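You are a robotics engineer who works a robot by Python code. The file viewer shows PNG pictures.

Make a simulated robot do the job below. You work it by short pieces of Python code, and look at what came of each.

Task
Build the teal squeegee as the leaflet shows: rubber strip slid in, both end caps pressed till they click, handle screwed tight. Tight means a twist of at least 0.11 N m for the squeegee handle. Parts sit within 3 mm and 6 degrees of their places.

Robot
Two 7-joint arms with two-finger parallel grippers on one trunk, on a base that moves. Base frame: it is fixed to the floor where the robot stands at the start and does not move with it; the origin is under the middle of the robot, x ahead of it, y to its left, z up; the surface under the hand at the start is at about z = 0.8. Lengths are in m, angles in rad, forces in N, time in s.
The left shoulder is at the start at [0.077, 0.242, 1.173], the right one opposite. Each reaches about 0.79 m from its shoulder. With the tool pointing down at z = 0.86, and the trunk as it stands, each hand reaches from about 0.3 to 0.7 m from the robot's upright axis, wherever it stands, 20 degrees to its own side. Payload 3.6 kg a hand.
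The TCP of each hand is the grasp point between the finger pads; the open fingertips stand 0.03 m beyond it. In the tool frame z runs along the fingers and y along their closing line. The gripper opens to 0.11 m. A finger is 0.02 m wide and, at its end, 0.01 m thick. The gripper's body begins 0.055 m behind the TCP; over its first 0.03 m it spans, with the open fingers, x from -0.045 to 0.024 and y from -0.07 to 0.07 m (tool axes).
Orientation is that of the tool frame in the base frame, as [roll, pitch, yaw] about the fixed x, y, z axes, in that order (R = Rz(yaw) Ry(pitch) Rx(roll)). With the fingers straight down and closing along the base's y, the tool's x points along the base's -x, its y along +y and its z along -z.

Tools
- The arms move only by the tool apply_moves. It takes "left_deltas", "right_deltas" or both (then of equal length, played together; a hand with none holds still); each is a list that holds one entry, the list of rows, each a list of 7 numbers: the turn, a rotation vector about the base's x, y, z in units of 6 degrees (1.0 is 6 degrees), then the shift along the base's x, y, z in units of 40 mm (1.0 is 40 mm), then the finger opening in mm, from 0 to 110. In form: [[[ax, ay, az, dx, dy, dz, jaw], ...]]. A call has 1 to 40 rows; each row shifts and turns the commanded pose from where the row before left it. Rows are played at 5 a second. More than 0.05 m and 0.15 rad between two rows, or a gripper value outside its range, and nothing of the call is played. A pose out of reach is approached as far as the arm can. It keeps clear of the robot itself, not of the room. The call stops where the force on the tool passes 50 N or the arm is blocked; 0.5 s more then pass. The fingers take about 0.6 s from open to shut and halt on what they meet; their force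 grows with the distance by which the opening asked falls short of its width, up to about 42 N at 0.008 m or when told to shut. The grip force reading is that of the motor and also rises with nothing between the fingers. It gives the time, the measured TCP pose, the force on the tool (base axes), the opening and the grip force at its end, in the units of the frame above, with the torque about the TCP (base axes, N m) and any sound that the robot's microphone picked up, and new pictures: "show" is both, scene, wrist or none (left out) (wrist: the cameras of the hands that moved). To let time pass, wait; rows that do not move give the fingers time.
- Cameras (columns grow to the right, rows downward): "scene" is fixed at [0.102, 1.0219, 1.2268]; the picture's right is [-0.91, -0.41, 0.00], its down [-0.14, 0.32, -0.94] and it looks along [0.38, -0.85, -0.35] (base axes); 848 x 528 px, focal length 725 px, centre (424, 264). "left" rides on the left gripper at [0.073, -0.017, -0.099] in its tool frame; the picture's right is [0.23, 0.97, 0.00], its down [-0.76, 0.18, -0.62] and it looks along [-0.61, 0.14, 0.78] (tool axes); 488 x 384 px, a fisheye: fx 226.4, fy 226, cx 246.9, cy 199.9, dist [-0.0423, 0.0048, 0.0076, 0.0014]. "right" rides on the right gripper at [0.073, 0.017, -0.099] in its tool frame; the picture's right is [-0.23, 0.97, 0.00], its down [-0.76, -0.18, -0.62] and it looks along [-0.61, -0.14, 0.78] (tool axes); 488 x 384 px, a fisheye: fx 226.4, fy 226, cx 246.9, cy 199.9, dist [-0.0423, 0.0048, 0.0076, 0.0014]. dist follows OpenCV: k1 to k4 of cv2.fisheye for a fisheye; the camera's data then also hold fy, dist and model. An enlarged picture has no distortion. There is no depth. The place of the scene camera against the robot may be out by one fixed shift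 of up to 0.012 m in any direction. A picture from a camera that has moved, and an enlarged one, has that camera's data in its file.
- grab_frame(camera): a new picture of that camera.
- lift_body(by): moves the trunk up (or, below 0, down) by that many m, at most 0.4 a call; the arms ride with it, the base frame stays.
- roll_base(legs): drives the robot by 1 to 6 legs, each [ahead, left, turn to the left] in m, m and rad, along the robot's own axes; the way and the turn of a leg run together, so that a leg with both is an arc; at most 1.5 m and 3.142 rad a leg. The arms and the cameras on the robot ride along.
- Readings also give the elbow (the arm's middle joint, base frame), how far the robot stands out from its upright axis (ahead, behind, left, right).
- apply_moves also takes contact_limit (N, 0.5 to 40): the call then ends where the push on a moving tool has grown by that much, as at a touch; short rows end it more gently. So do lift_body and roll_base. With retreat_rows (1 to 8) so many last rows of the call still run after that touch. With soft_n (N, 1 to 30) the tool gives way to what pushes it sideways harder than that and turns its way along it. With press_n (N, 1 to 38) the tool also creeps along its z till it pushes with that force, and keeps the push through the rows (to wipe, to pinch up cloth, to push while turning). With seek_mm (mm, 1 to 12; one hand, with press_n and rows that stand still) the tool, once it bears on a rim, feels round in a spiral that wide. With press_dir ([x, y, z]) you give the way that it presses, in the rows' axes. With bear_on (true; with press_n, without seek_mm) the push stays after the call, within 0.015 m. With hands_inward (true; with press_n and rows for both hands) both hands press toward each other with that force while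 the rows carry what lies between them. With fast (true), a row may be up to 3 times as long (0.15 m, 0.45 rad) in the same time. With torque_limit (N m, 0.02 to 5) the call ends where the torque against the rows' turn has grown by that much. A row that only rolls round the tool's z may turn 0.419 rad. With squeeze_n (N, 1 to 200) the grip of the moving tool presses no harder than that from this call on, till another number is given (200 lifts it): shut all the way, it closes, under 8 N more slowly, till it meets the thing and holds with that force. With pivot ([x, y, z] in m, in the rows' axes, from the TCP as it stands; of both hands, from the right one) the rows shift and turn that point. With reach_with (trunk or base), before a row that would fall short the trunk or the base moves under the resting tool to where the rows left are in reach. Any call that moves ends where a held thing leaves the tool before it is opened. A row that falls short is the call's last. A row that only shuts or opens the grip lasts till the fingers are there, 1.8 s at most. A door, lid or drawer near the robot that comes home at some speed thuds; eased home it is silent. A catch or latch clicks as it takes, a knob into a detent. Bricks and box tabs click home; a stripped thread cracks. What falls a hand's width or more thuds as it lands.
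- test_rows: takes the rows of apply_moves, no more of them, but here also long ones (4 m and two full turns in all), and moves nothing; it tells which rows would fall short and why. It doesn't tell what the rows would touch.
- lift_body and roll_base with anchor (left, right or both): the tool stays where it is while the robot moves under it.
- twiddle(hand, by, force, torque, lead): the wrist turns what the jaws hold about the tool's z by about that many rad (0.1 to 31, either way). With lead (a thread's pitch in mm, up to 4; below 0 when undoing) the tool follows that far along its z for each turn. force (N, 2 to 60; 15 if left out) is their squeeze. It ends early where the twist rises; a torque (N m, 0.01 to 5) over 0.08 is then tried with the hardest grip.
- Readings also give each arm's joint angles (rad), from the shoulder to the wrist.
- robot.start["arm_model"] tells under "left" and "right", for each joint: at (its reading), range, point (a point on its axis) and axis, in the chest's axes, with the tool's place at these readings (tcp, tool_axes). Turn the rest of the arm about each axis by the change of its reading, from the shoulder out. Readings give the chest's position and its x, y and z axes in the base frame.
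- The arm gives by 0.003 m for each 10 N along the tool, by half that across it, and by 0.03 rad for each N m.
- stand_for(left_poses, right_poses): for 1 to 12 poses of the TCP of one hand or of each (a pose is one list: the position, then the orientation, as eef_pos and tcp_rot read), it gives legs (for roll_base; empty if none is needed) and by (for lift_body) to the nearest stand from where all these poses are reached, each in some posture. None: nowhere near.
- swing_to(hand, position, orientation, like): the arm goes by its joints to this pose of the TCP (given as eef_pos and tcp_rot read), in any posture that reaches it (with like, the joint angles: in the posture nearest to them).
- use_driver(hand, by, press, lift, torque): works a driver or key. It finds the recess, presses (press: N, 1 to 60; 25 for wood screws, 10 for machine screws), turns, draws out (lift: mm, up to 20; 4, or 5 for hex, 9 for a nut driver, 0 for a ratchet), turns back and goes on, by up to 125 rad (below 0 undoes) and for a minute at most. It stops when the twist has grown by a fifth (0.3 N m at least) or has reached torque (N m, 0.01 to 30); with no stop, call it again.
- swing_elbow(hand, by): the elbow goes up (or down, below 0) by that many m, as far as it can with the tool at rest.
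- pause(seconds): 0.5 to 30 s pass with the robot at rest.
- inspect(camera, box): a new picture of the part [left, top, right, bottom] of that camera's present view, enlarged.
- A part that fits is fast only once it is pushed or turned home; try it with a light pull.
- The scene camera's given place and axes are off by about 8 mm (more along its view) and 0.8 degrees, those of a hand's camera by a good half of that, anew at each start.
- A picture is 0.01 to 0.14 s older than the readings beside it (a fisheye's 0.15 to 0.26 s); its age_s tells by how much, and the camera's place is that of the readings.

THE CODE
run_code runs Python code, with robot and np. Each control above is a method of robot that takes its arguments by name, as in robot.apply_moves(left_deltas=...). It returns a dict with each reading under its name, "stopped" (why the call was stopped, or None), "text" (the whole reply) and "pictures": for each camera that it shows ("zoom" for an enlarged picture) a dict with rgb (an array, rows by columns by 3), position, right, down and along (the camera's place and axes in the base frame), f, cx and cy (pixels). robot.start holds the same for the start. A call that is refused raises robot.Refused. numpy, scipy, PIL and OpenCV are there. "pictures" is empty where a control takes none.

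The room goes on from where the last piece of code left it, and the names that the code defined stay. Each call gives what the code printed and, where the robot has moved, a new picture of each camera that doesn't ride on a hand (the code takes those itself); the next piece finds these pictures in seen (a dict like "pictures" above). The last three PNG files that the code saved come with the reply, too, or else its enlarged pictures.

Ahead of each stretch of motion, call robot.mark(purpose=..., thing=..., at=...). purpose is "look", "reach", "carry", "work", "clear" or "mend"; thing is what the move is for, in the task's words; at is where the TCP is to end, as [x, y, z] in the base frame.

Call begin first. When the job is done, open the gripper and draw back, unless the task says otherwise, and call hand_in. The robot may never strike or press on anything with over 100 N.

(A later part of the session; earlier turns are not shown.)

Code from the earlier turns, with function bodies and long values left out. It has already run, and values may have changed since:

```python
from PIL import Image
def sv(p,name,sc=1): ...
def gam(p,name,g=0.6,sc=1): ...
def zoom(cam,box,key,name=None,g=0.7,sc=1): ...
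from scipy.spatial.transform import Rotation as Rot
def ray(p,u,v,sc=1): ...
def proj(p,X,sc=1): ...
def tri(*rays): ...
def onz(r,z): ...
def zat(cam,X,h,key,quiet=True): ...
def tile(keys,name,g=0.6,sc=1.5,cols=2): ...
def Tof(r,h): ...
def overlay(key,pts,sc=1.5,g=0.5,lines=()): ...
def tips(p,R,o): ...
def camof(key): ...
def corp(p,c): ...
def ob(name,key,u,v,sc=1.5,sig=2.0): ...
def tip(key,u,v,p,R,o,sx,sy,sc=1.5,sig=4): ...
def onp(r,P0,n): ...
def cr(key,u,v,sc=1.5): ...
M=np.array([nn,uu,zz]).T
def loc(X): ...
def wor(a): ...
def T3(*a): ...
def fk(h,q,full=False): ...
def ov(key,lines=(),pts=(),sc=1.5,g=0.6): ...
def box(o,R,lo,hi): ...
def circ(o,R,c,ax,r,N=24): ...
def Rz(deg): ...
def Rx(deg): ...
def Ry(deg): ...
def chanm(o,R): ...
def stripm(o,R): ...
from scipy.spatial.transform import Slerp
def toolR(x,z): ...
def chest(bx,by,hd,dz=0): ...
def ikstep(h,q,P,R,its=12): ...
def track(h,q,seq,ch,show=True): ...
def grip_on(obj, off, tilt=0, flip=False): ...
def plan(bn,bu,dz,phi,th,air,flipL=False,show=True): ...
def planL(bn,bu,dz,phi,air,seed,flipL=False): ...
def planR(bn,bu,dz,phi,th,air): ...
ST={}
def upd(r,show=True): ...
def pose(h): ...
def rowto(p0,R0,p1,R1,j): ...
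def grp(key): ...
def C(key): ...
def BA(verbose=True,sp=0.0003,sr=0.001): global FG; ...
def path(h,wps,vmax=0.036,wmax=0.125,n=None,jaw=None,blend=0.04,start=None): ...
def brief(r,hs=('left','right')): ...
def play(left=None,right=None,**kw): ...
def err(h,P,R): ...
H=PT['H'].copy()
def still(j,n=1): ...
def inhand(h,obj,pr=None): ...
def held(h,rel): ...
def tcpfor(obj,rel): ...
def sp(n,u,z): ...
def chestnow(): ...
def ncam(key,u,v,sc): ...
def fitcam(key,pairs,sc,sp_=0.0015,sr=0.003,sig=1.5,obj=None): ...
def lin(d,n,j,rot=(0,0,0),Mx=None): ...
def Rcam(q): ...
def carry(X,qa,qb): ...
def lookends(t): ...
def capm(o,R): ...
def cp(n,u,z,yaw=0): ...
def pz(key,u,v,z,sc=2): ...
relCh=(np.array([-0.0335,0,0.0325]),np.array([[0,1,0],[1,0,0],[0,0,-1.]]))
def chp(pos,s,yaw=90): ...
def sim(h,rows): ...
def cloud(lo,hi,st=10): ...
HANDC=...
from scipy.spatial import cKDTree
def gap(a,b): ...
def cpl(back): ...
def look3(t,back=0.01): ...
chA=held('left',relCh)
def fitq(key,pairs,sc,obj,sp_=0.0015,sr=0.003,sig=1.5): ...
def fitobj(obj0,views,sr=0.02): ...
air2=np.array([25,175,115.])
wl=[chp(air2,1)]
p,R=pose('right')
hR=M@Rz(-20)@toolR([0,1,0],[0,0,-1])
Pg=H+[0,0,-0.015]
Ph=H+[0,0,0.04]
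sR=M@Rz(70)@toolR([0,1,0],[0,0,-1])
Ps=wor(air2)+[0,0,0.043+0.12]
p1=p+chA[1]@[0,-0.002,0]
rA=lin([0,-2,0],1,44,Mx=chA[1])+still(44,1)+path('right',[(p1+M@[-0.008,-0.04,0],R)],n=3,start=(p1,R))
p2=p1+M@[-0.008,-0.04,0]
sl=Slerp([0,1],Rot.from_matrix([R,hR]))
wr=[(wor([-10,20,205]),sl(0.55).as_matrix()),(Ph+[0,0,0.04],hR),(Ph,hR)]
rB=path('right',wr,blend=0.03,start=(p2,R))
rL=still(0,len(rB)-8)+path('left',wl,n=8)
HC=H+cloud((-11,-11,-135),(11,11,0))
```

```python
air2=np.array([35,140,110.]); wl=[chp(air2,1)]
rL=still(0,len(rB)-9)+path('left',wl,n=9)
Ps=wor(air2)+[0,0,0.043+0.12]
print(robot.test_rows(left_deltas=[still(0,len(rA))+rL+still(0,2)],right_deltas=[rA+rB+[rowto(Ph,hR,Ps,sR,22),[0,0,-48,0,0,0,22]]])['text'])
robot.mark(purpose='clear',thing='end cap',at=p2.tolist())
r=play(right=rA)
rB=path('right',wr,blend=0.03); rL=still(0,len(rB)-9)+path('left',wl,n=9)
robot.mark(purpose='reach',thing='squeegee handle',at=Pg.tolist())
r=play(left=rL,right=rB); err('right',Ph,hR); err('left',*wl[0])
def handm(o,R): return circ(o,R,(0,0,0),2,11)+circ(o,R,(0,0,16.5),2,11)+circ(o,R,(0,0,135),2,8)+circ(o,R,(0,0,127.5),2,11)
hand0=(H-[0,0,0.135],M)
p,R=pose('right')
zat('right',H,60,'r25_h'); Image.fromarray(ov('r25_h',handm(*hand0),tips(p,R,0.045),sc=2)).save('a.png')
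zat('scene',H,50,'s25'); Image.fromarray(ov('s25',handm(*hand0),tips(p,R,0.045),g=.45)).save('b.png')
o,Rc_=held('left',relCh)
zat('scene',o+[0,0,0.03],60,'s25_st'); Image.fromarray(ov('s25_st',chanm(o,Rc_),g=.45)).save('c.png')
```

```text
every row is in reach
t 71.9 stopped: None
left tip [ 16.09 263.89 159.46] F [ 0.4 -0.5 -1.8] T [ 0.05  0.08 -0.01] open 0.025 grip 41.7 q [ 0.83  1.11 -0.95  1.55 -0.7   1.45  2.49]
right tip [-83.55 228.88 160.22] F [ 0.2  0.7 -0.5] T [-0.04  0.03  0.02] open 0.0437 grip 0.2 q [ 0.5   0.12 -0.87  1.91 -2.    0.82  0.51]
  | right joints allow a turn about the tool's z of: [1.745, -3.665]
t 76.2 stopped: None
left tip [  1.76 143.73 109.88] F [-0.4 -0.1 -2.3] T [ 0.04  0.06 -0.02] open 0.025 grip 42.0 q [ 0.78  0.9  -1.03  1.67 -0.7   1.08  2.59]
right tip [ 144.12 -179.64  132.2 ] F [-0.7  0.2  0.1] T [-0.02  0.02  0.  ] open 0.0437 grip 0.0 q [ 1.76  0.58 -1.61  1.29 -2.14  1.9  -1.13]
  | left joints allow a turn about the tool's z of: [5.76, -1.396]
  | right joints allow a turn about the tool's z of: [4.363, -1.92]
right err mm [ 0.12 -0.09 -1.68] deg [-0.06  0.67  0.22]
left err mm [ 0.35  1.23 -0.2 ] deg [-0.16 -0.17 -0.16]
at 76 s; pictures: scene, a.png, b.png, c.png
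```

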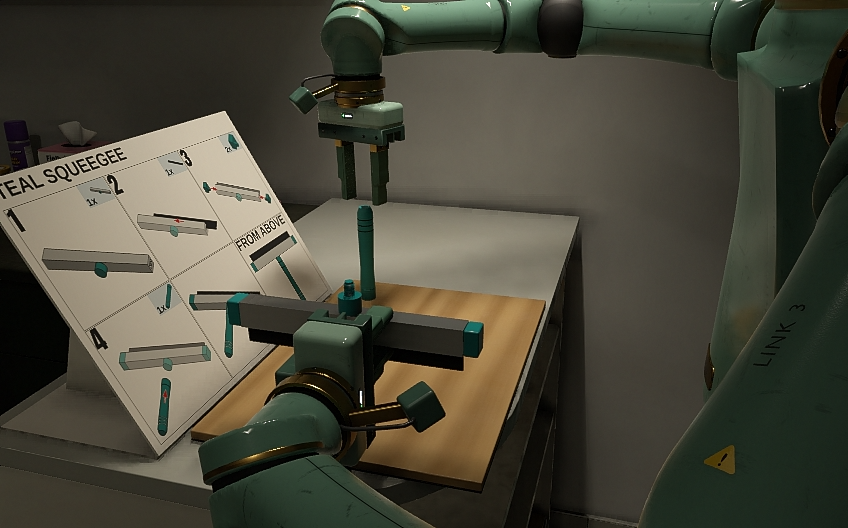

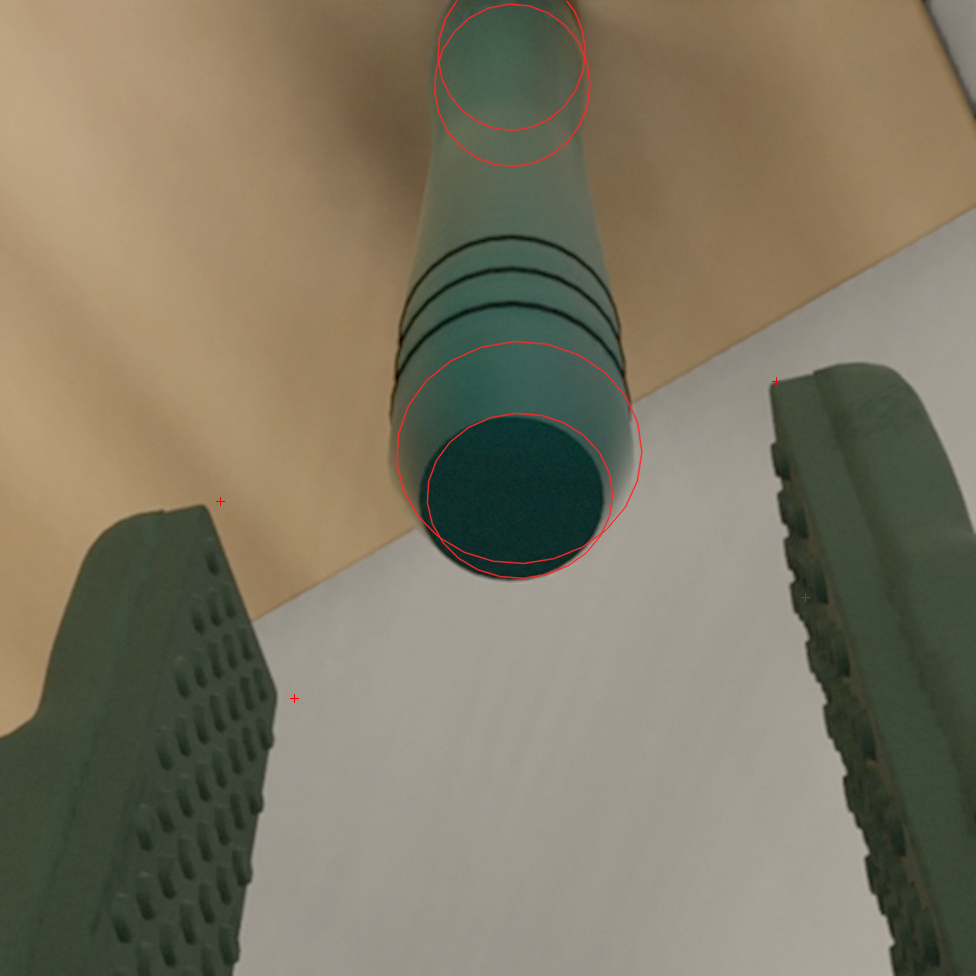

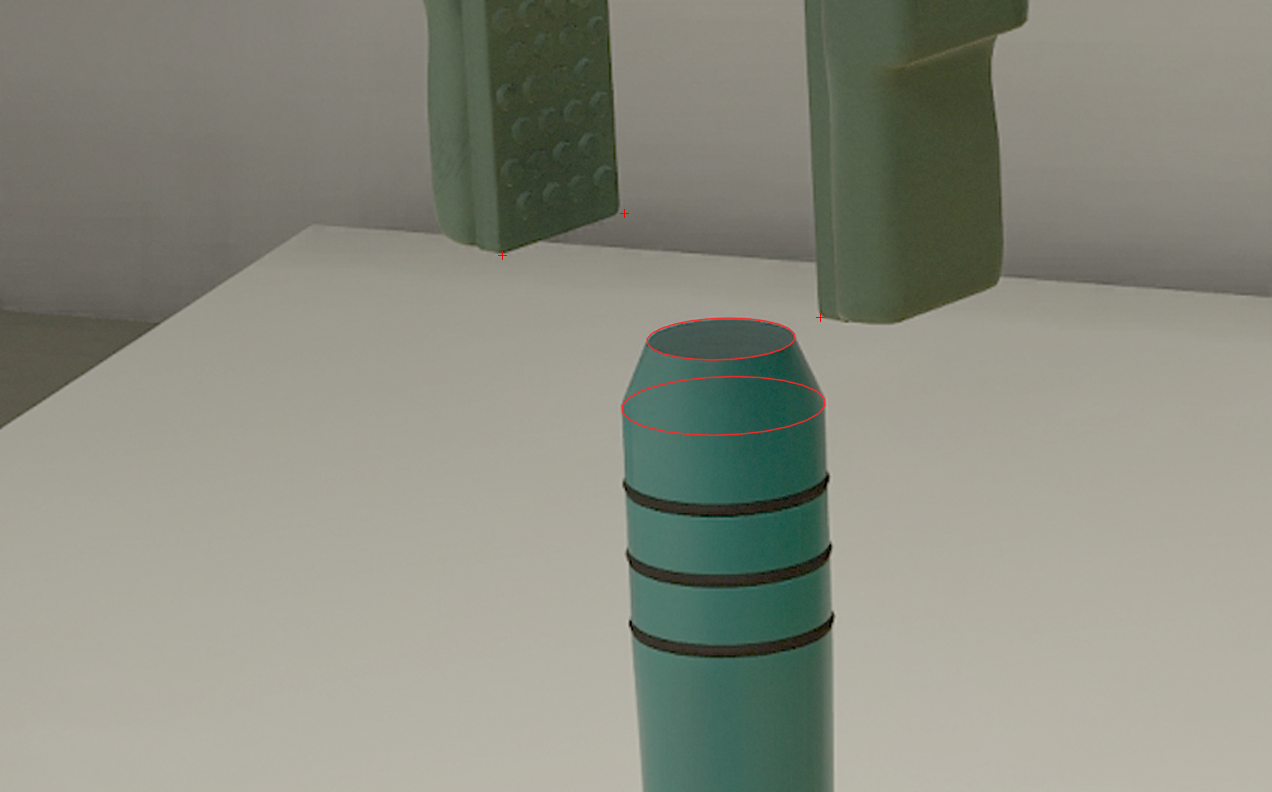

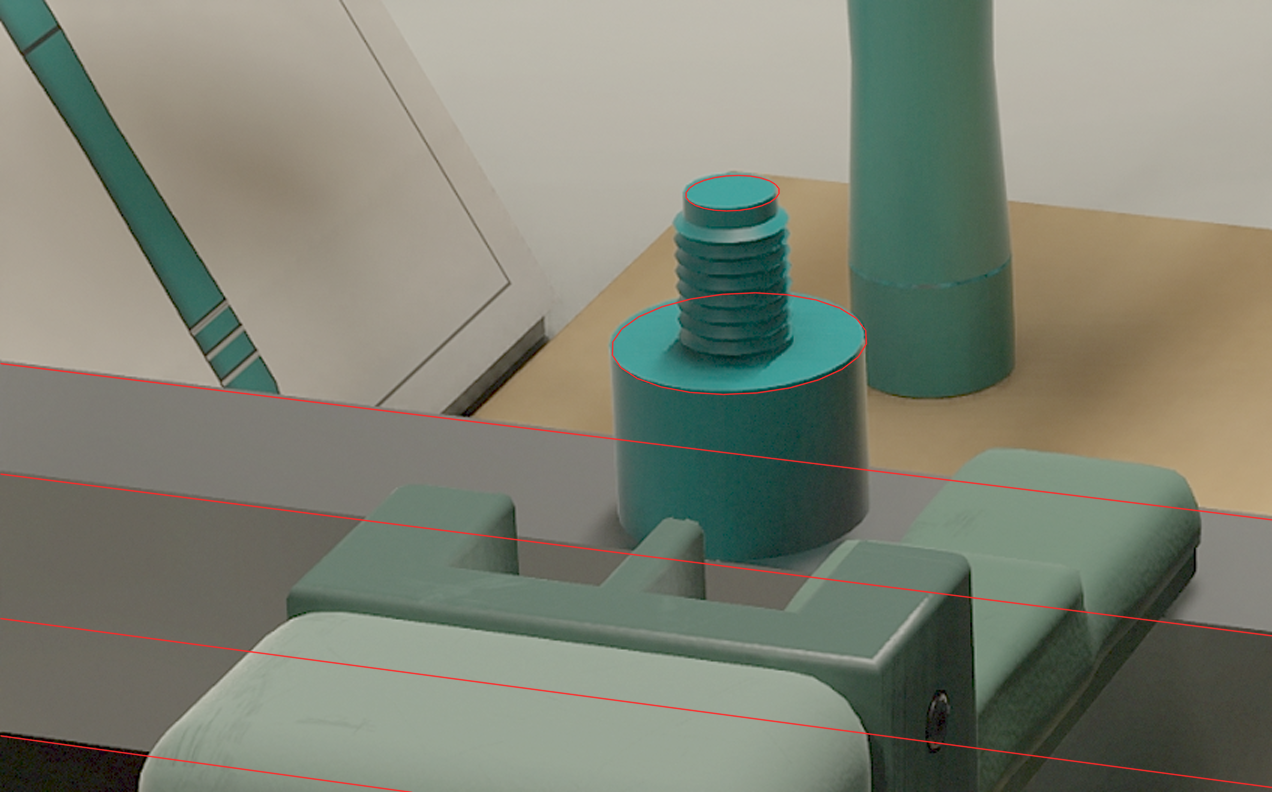

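```python
r=play(right=lin([0,0,-10],1,44,rot=[0,-0.2,0])+lin([0.2,0,-36],2,38,rot=[0,-0.3,0])+lin([0,0,-7],1,32)); err('right',Pg,hR)
r=play(right=still(0,1),squeeze_n=30); err('right',Pg,hR)
p,R=pose('right'); pr26=(p,R)
zat('right',H-[0,0,0.04],75,'r26_h'); Image.fromarray(ov('r26_h',handm(*hand0),tips(p,R,0.023),sc=2)).save('a.png')
zat('scene',H-[0,0,0.06],100,'s26'); Image.fromarray(ov('s26',handm(*hand0),tips(p,R,0.023),g=.45)).save('b.png')
print(inhand('right',hand0))
```

```text
t 77.6 stopped: None
left tip [  2.31 142.55 109.38] F [ 0.6 -0.4 -1.7] T [0.04 0.08 0.01] open 0.025 grip 41.9 q [ 0.78  0.9  -1.03  1.67 -0.7   1.08  2.59]
right tip [ 143.53 -179.27   79.9 ] F [-0.5 -0.2 -0.5] T [-0.01  0.02  0.01] open 0.0317 grip 0.0 q [ 1.66  0.58 -1.61  1.3  -2.17  1.78 -1.06]
  | right joints allow a turn about the tool's z of: [4.363, -1.92]
right err mm [-0.93  0.36  1.02] deg [-0.2  -0.21  0.22]
t 78.4 stopped: None
left tip [  2.24 142.76 109.78] F [-0.5  0.6 -1.4] T [ 0.05  0.04 -0.03] open 0.025 grip 42.1 q [ 0.78  0.91 -1.03  1.67 -0.7   1.08  2.59]
right tip [ 143.48 -179.67   80.3 ] F [-0.  -0.2  1.2] T [ 0.02 -0.04 -0.01] open 0.0207 grip 28.0 q [ 1.66  0.58 -1.61  1.3  -2.17  1.78 -1.06]
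  | left_mean force: [0.19, -0.23, -1.4]
  | right_mean force: [0.03, 0.46, -0.01]
  | right joints allow a turn about the tool's z of: [4.363, -1.92]
right err mm [-0.98 -0.04  1.42] deg [-0.2  -0.21  0.22]
(array([0.0006, 0.0004, 0.1214]), array([[ 0.3384,  0.941 , -0.002 ],
       [ 0.941 , -0.3384,  0.0046],
       [ 0.0036, -0.0034, -1.    ]]))
at 78 s; pictures: scene, a.png, b.png
```

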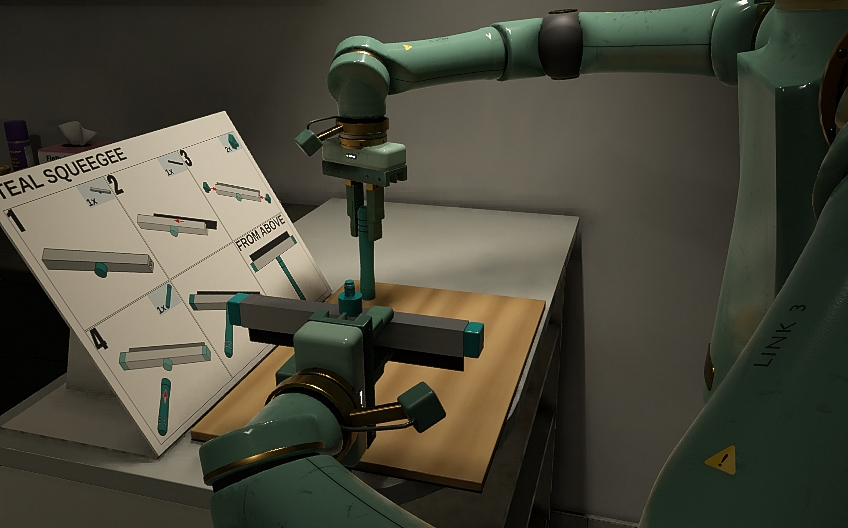

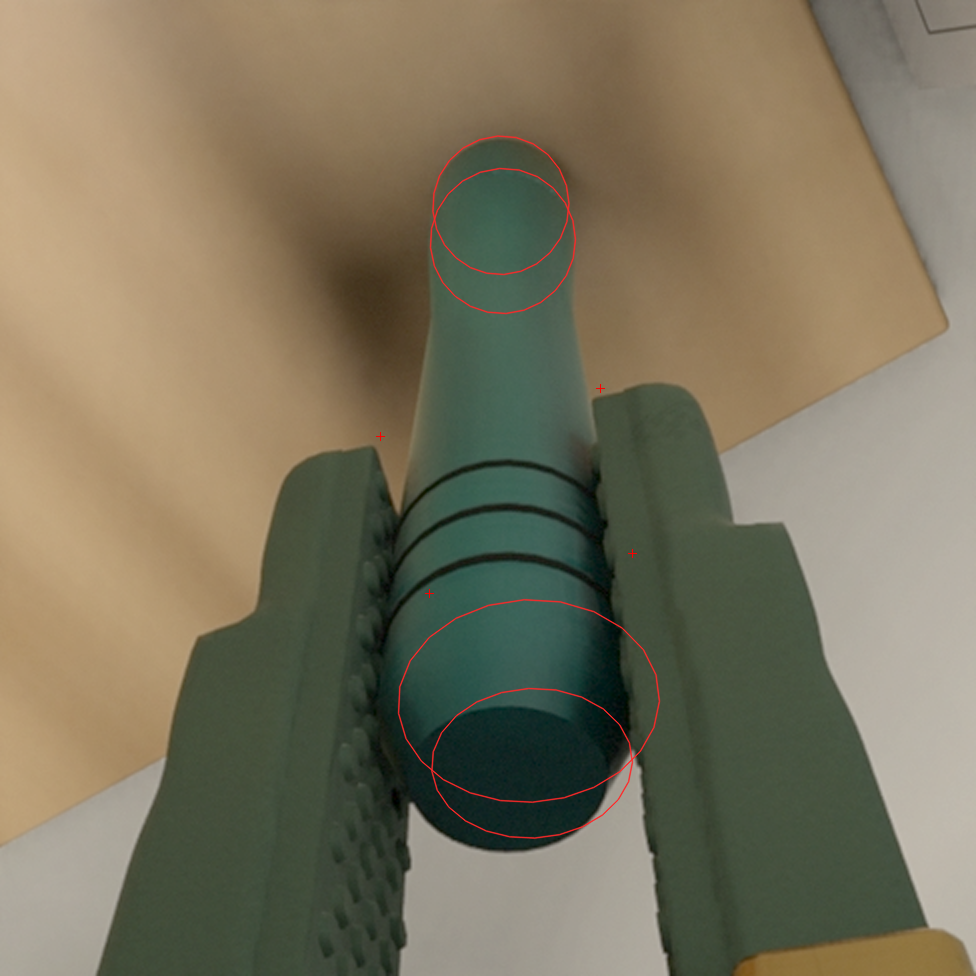

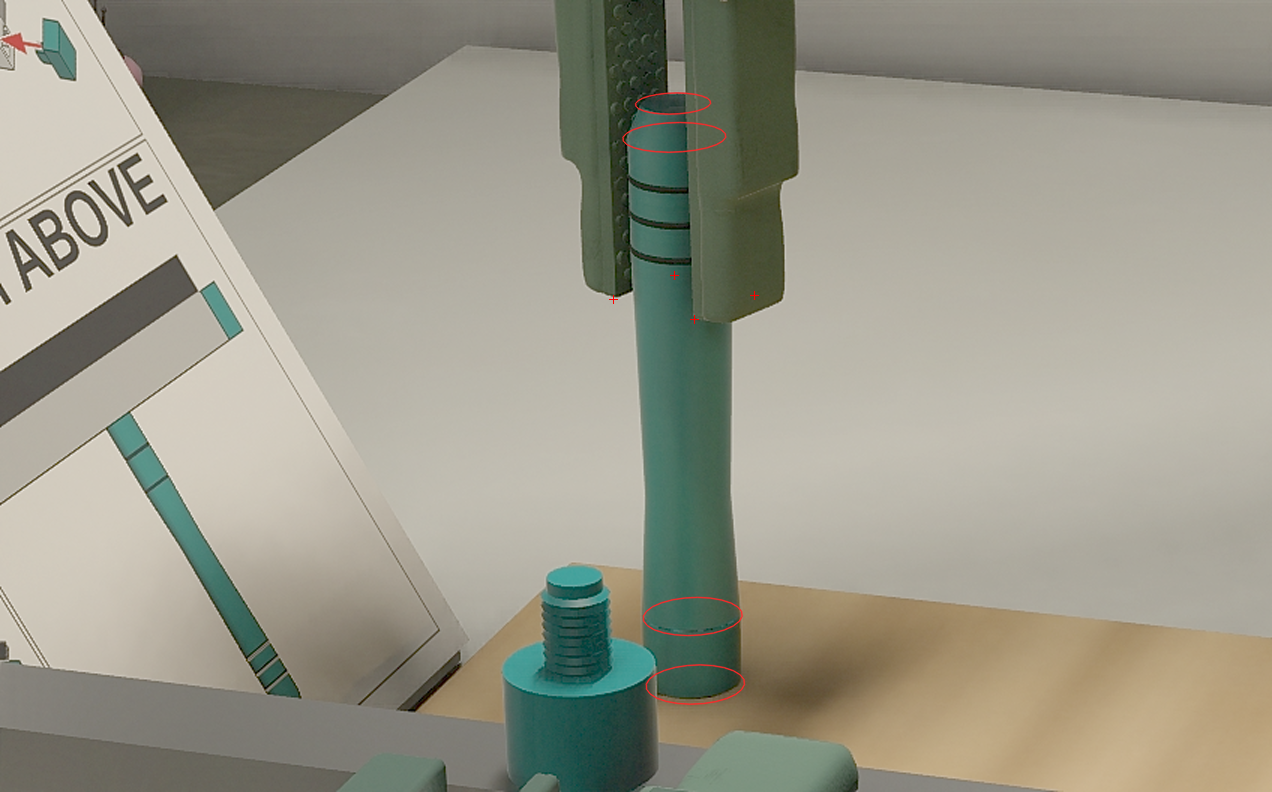

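```python
relH=(np.array([0,0,0.121]),np.diag([1,-1,-1.]))
chB=held('left',relCh); stud=chB[0]+chB[1]@[-0.043,0,0]; print(loc(stud),chB[1][:,0])
Ps=stud+[0,0,0.121+0.008]
p,R=pose('right'); sl=Slerp([0,1],Rot.from_matrix([R,sR]))
wr=[(p+M@[-0.005,0.01,0.09],sl(0.15).as_matrix()),(Ps+M@[0.03,-0.10,0.025],sl(0.75).as_matrix()),(Ps+[0,0,0.025],sR),(Ps,sR)]
rows=path('right',wr,blend=0.03,vmax=0.033)
print(len(rows),robot.test_rows(right_deltas=[rows])['text'],[np.round(loc(a+b[:,2]*0.121)-loc(stud)).tolist() for a,b in sim('right',rows)][-8:])
robot.mark(purpose='carry',thing='squeegee handle',at=Ps.tolist())
r=play(right=rows); err('right',Ps,sR)
def lookh(t,model=True):
    ch=held('left',relCh); X=ch[0]+ch[1]@[-0.045,0,0]; hh=held('right',relH); mm=(chanm(*ch)+handm(*hh)) if model else []
    zat('scene',X,60,f's{t}'); Image.fromarray(ov(f's{t}',mm,g=.5)).save('a.png')
    zat('right',X,30,f'r{t}_c'); zat('left',X,45,f'l{t}_c'); Image.fromarray(np.hstack([ov(f'r{t}_c',mm,g=0.5),ov(f'l{t}_c',mm,g=0.5)])).save('b.png')
    zat('scene',X+[0,0,0.06],170,f's{t}_w'); Image.fromarray(ov(f's{t}_w',mm,g=.5)).save('c.png')
lookh(27)
```

```text
[ 35.6042 140.2824 152.891 ] [ 0.0033 -0.0024 -1.    ]
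17 every row is in reach [[47.0, -149.0, 8.0], [38.0, -123.0, 21.0], [29.0, -96.0, 30.0], [20.0, -67.0, 33.0], [11.0, -37.0, 33.0], [4.0, -12.0, 29.0], [0.0, -0.0, 19.0], [0.0, -0.0, 8.0]]
t 82.3 stopped: None
left tip [  2.34 142.74 109.78] F [-0.5 -0.8 -0.7] T [0.04 0.05 0.01] open 0.025 grip 42.3 q [ 0.78  0.9  -1.03  1.67 -0.7   1.08  2.59]
right tip [ 37.27 139.81 251.4 ] F [-0.3  0.1  0.3] T [0.   0.   0.01] open 0.0207 grip 27.9 q [ 2.05 -0.14 -1.6   1.12 -1.92  2.02 -2.2 ]
  | right joints allow a turn about the tool's z of: [5.585, -0.698]
right err mm [ 1.81 -0.41 -0.49] deg [-0.11  0.29 -0.28]
at 82 s; pictures: scene, a.png, b.png, c.png
```

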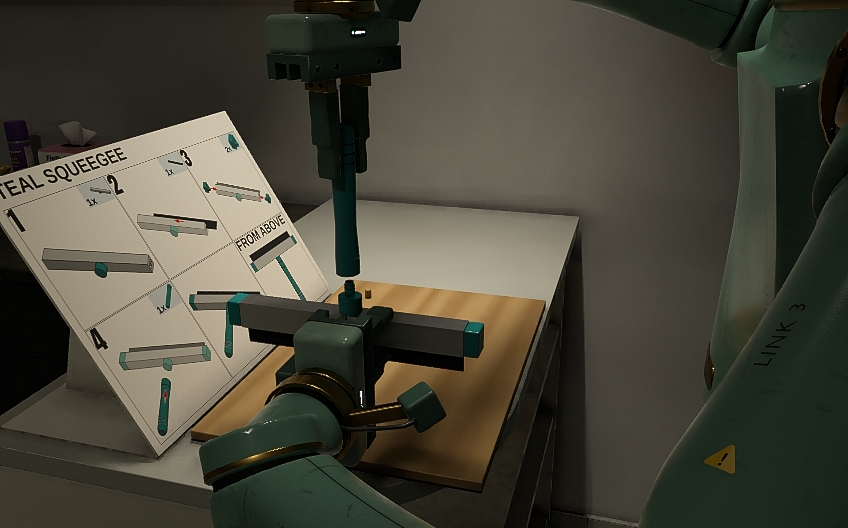

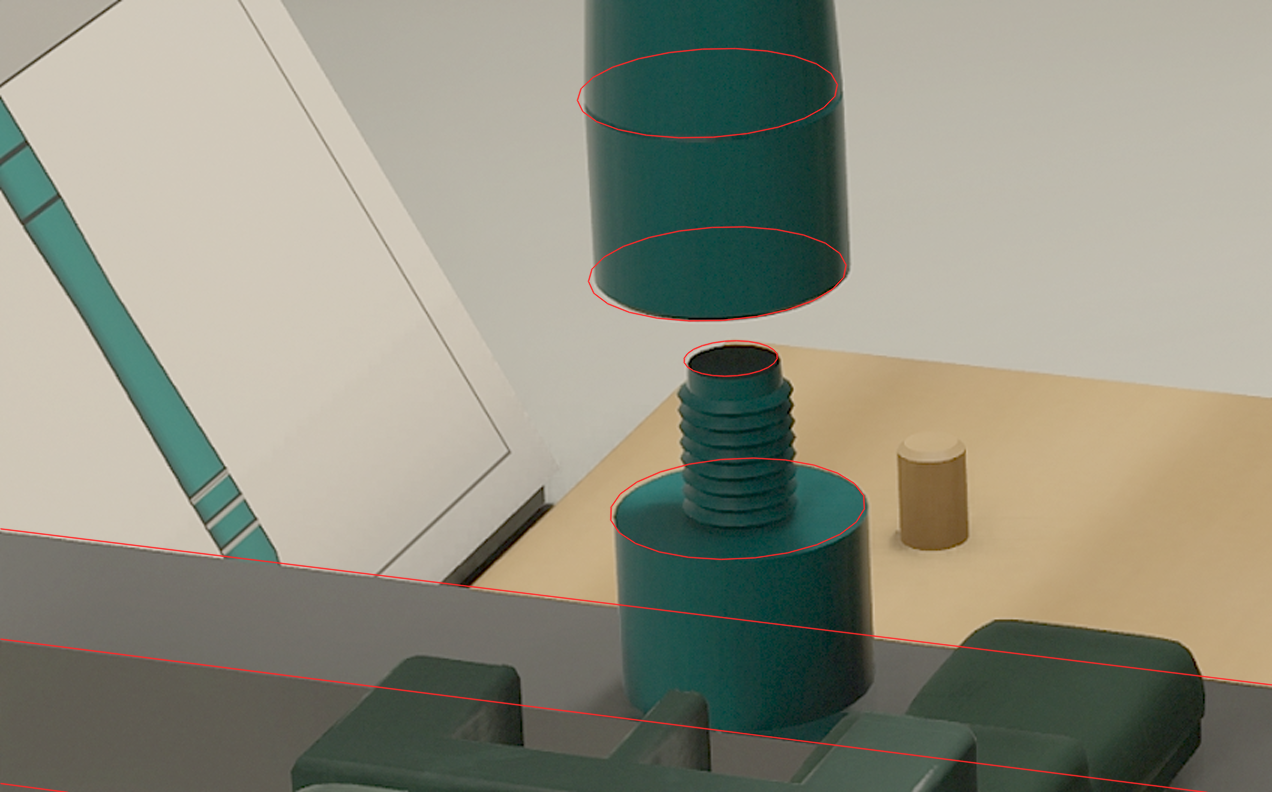

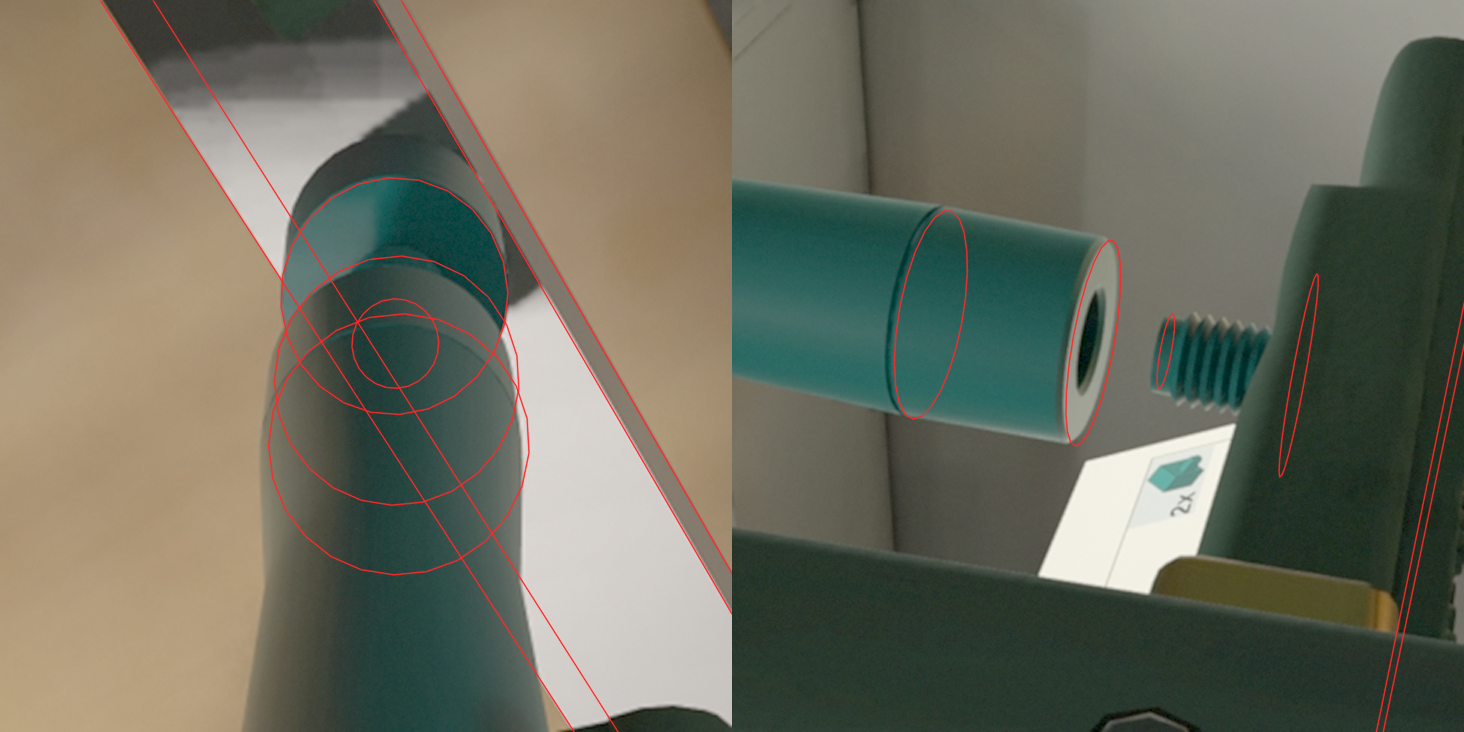

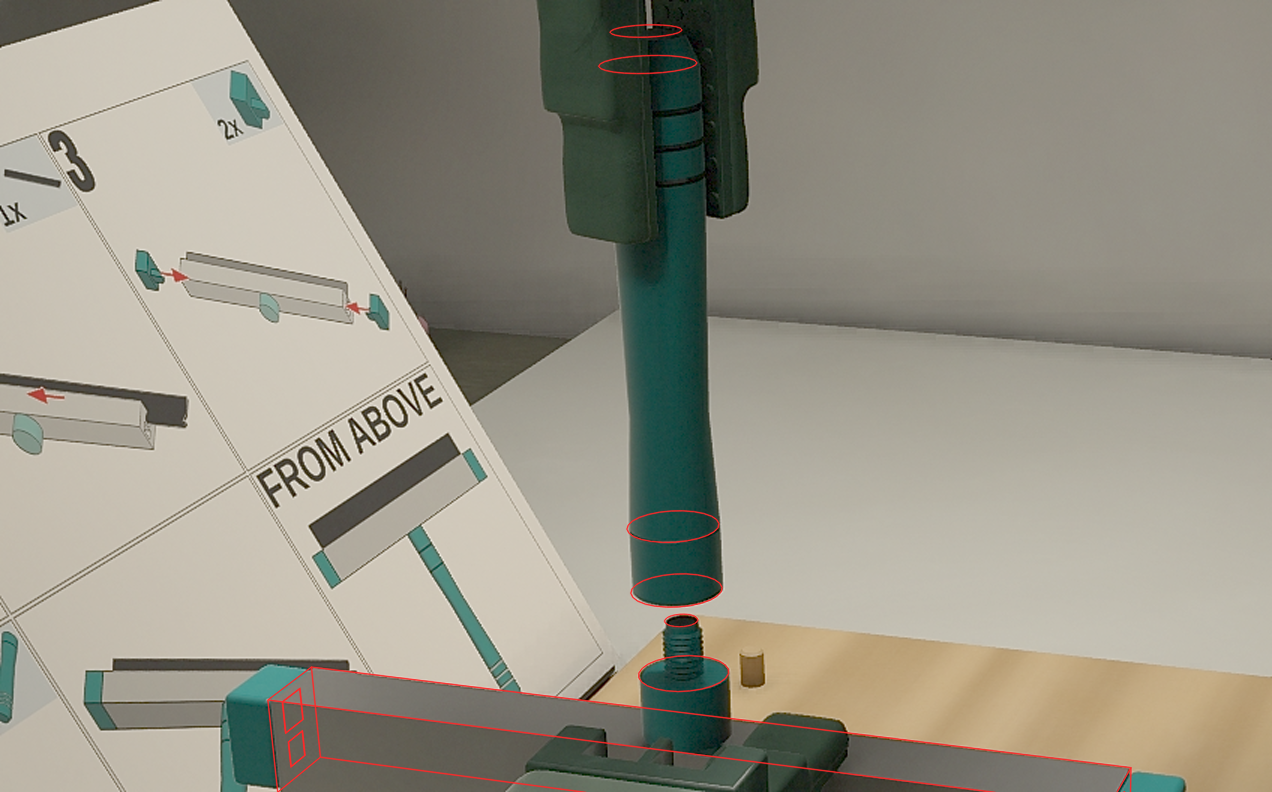

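```python
ch=held('left',relCh); stud=ch[0]+ch[1]@[-0.043,0,0]; boss=ch[0]+ch[1]@[-0.029,0,0]
def shiftray(key,uvh,uvr,Xr):
    d=proj(C(key),Xr,1.5)-np.array(uvr); return cr(key,*(np.array(uvh)+d))
rs=[shiftray('s27',(722,273),(735,362),stud),shiftray('l27_c',(358,339),(427,352),stud),shiftray('r27_c',(390,389),(393,293),boss)]
for c in([0,1,2],[0,1],[0,2],[1,2]):
    X,e=tri(*[rs[i] for i in c]); print(c,loc(X)-loc(stud),e)
print(loc(held('right',relH)[0])-loc(stud),M.T@pose('right')[1][:,2],M.T@ch[1][:,0])
```

```text
[0, 1, 2] [ 1.4833 -1.6549  7.5186] [0.1, 0.2, 0.2]
[0, 1] [ 1.3956 -1.6938  7.5003] [0.1, 0.1]
[0, 2] [ 1.5856 -1.6027  7.4597] [0.1, 0.1]
[1, 2] [ 1.474  -1.6783  7.5864] [0.2, 0.2]
[ 1.1109 -0.6353  7.5107] [-0.005 -0.002 -1.   ] [ 0.003  -0.0028 -1.    ]
at 82 s; pictures: none, as the robot has not moved
```

```python
r=play(right=lin([-2.0,1.6,-5],3,0,rot=[0,-0.3,0]),contact_limit=3)
lookh(28)
```

```text
t 83.8 stopped: None
left tip [  2.25 142.86 109.68] F [-0.4  0.1 -0.7] T [0.05 0.05 0.  ] open 0.025 grip 42.1 q [ 0.78  0.9  -1.03  1.67 -0.7   1.08  2.59]
right tip [ 33.57 141.74 245.1 ] F [-0.6  0.4 -1.2] T [-0.01 -0.02  0.01] open 0.0207 grip 28.4 q [ 2.04 -0.14 -1.6   1.14 -1.93  2.   -2.18]
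  | right joints allow a turn about the tool's z of: [5.585, -0.873]
at 84 s; pictures: scene, a.png, b.png, c.png
```

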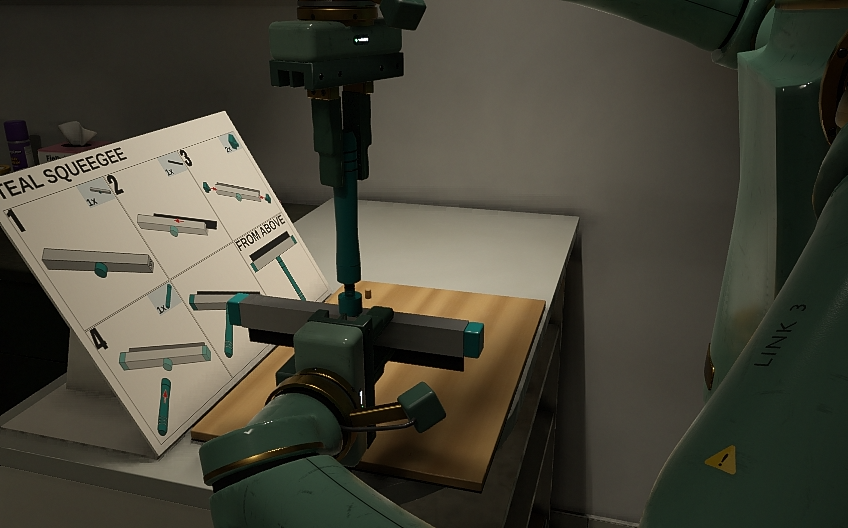

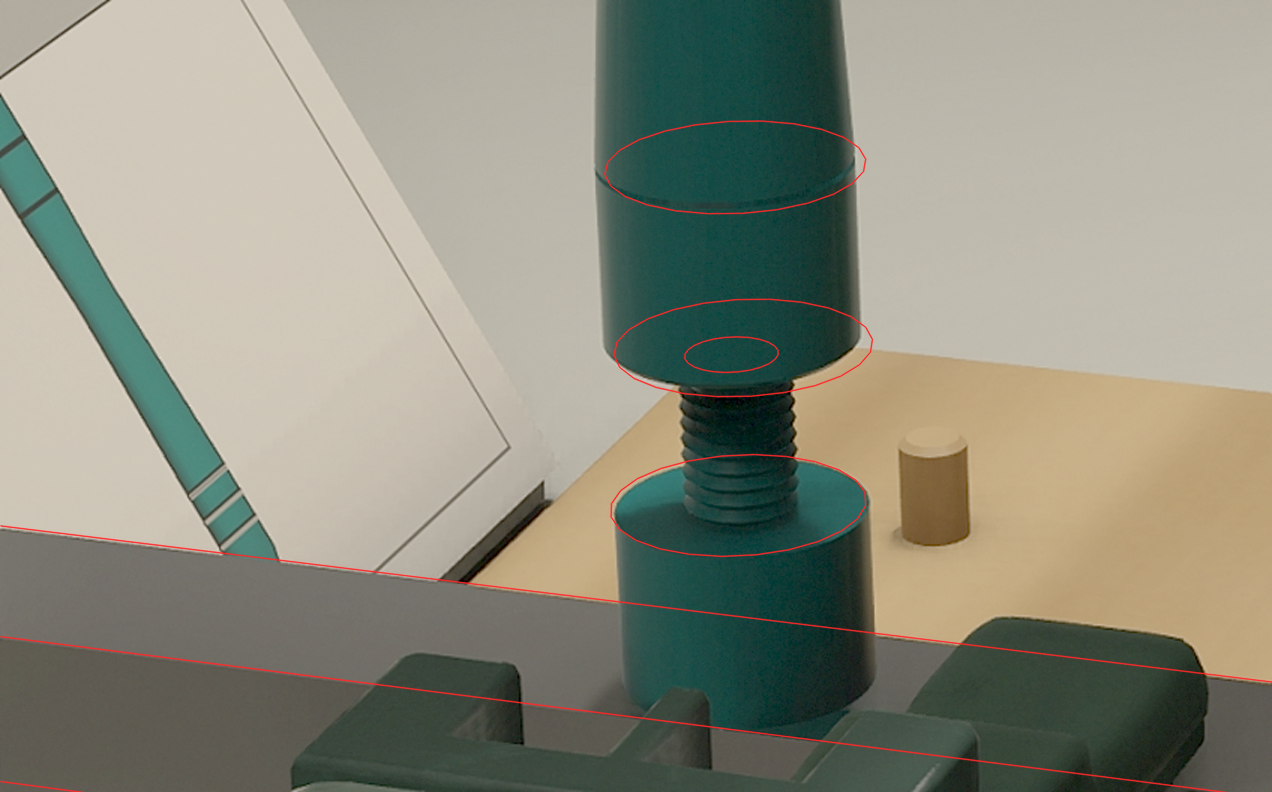

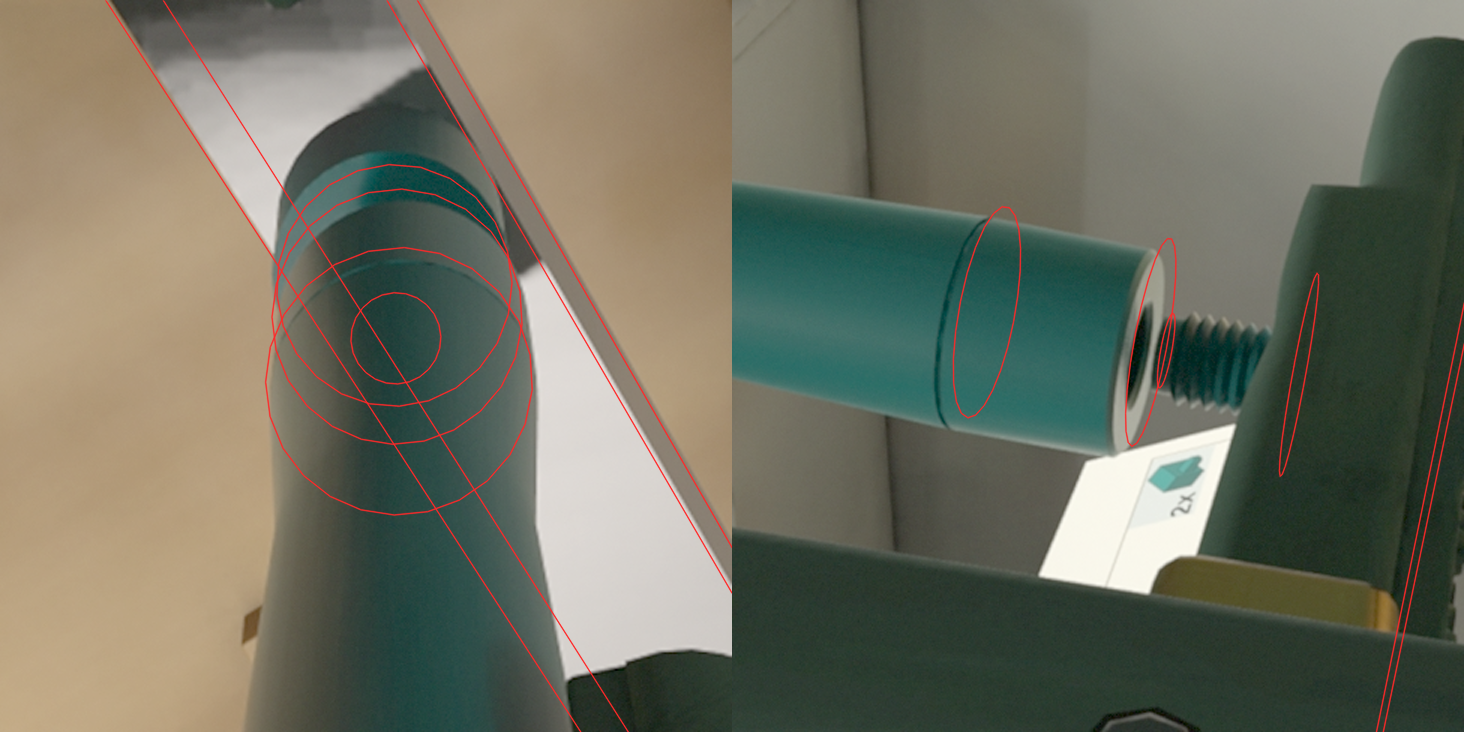

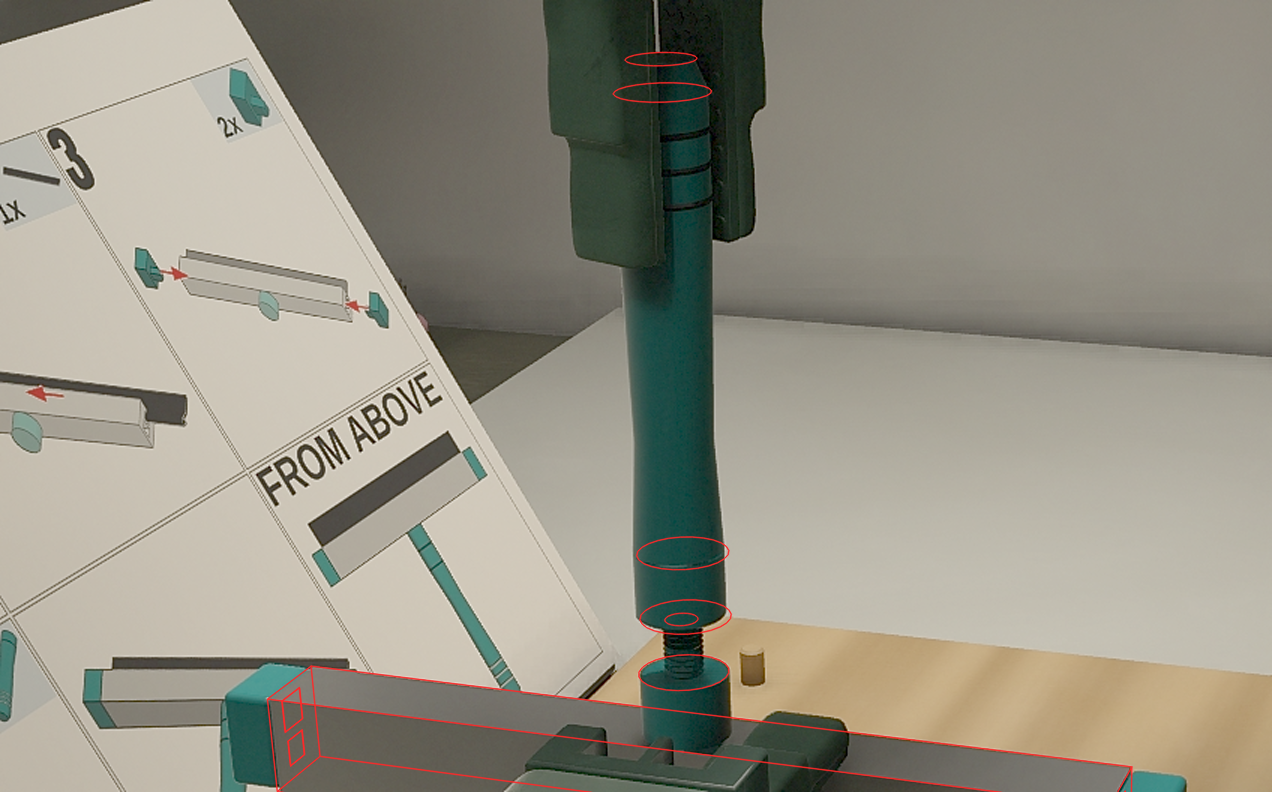

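```python
r=play(right=lin([-0.3,-0.1,-1.5],1,0)+lin([0,0,-8],8,0),contact_limit=3)
lookh(29,False)
```

```text
t 85.5 stopped: stopped in row 6 (right hand): the force on the tool changed by as much as was asked; the commanded pose now lies on the row's line, as far along as the tool got
left tip [  0.92 144.95 109.08] F [-0.3 -0.4 -2.2] T [0.05 0.07 0.03] open 0.025 grip 42.0 q [ 0.77  0.91 -1.03  1.67 -0.7   1.08  2.59]
right tip [ 34.17 142.47 243.  ] F [ 0.1 -0.7 -0.4] T [-0.01  0.02 -0.01] open 0.0207 grip 27.6 q [ 2.04 -0.14 -1.6   1.14 -1.93  1.99 -2.17]
  | right joints allow a turn about the tool's z of: [5.585, -0.873]
  | stopped in row 6 (right hand): the force on the tool changed by as much as was asked; the commanded pose now lies on the row's line, as far along as the tool got
at 85 s; pictures: scene, a.png, b.png, c.png
```

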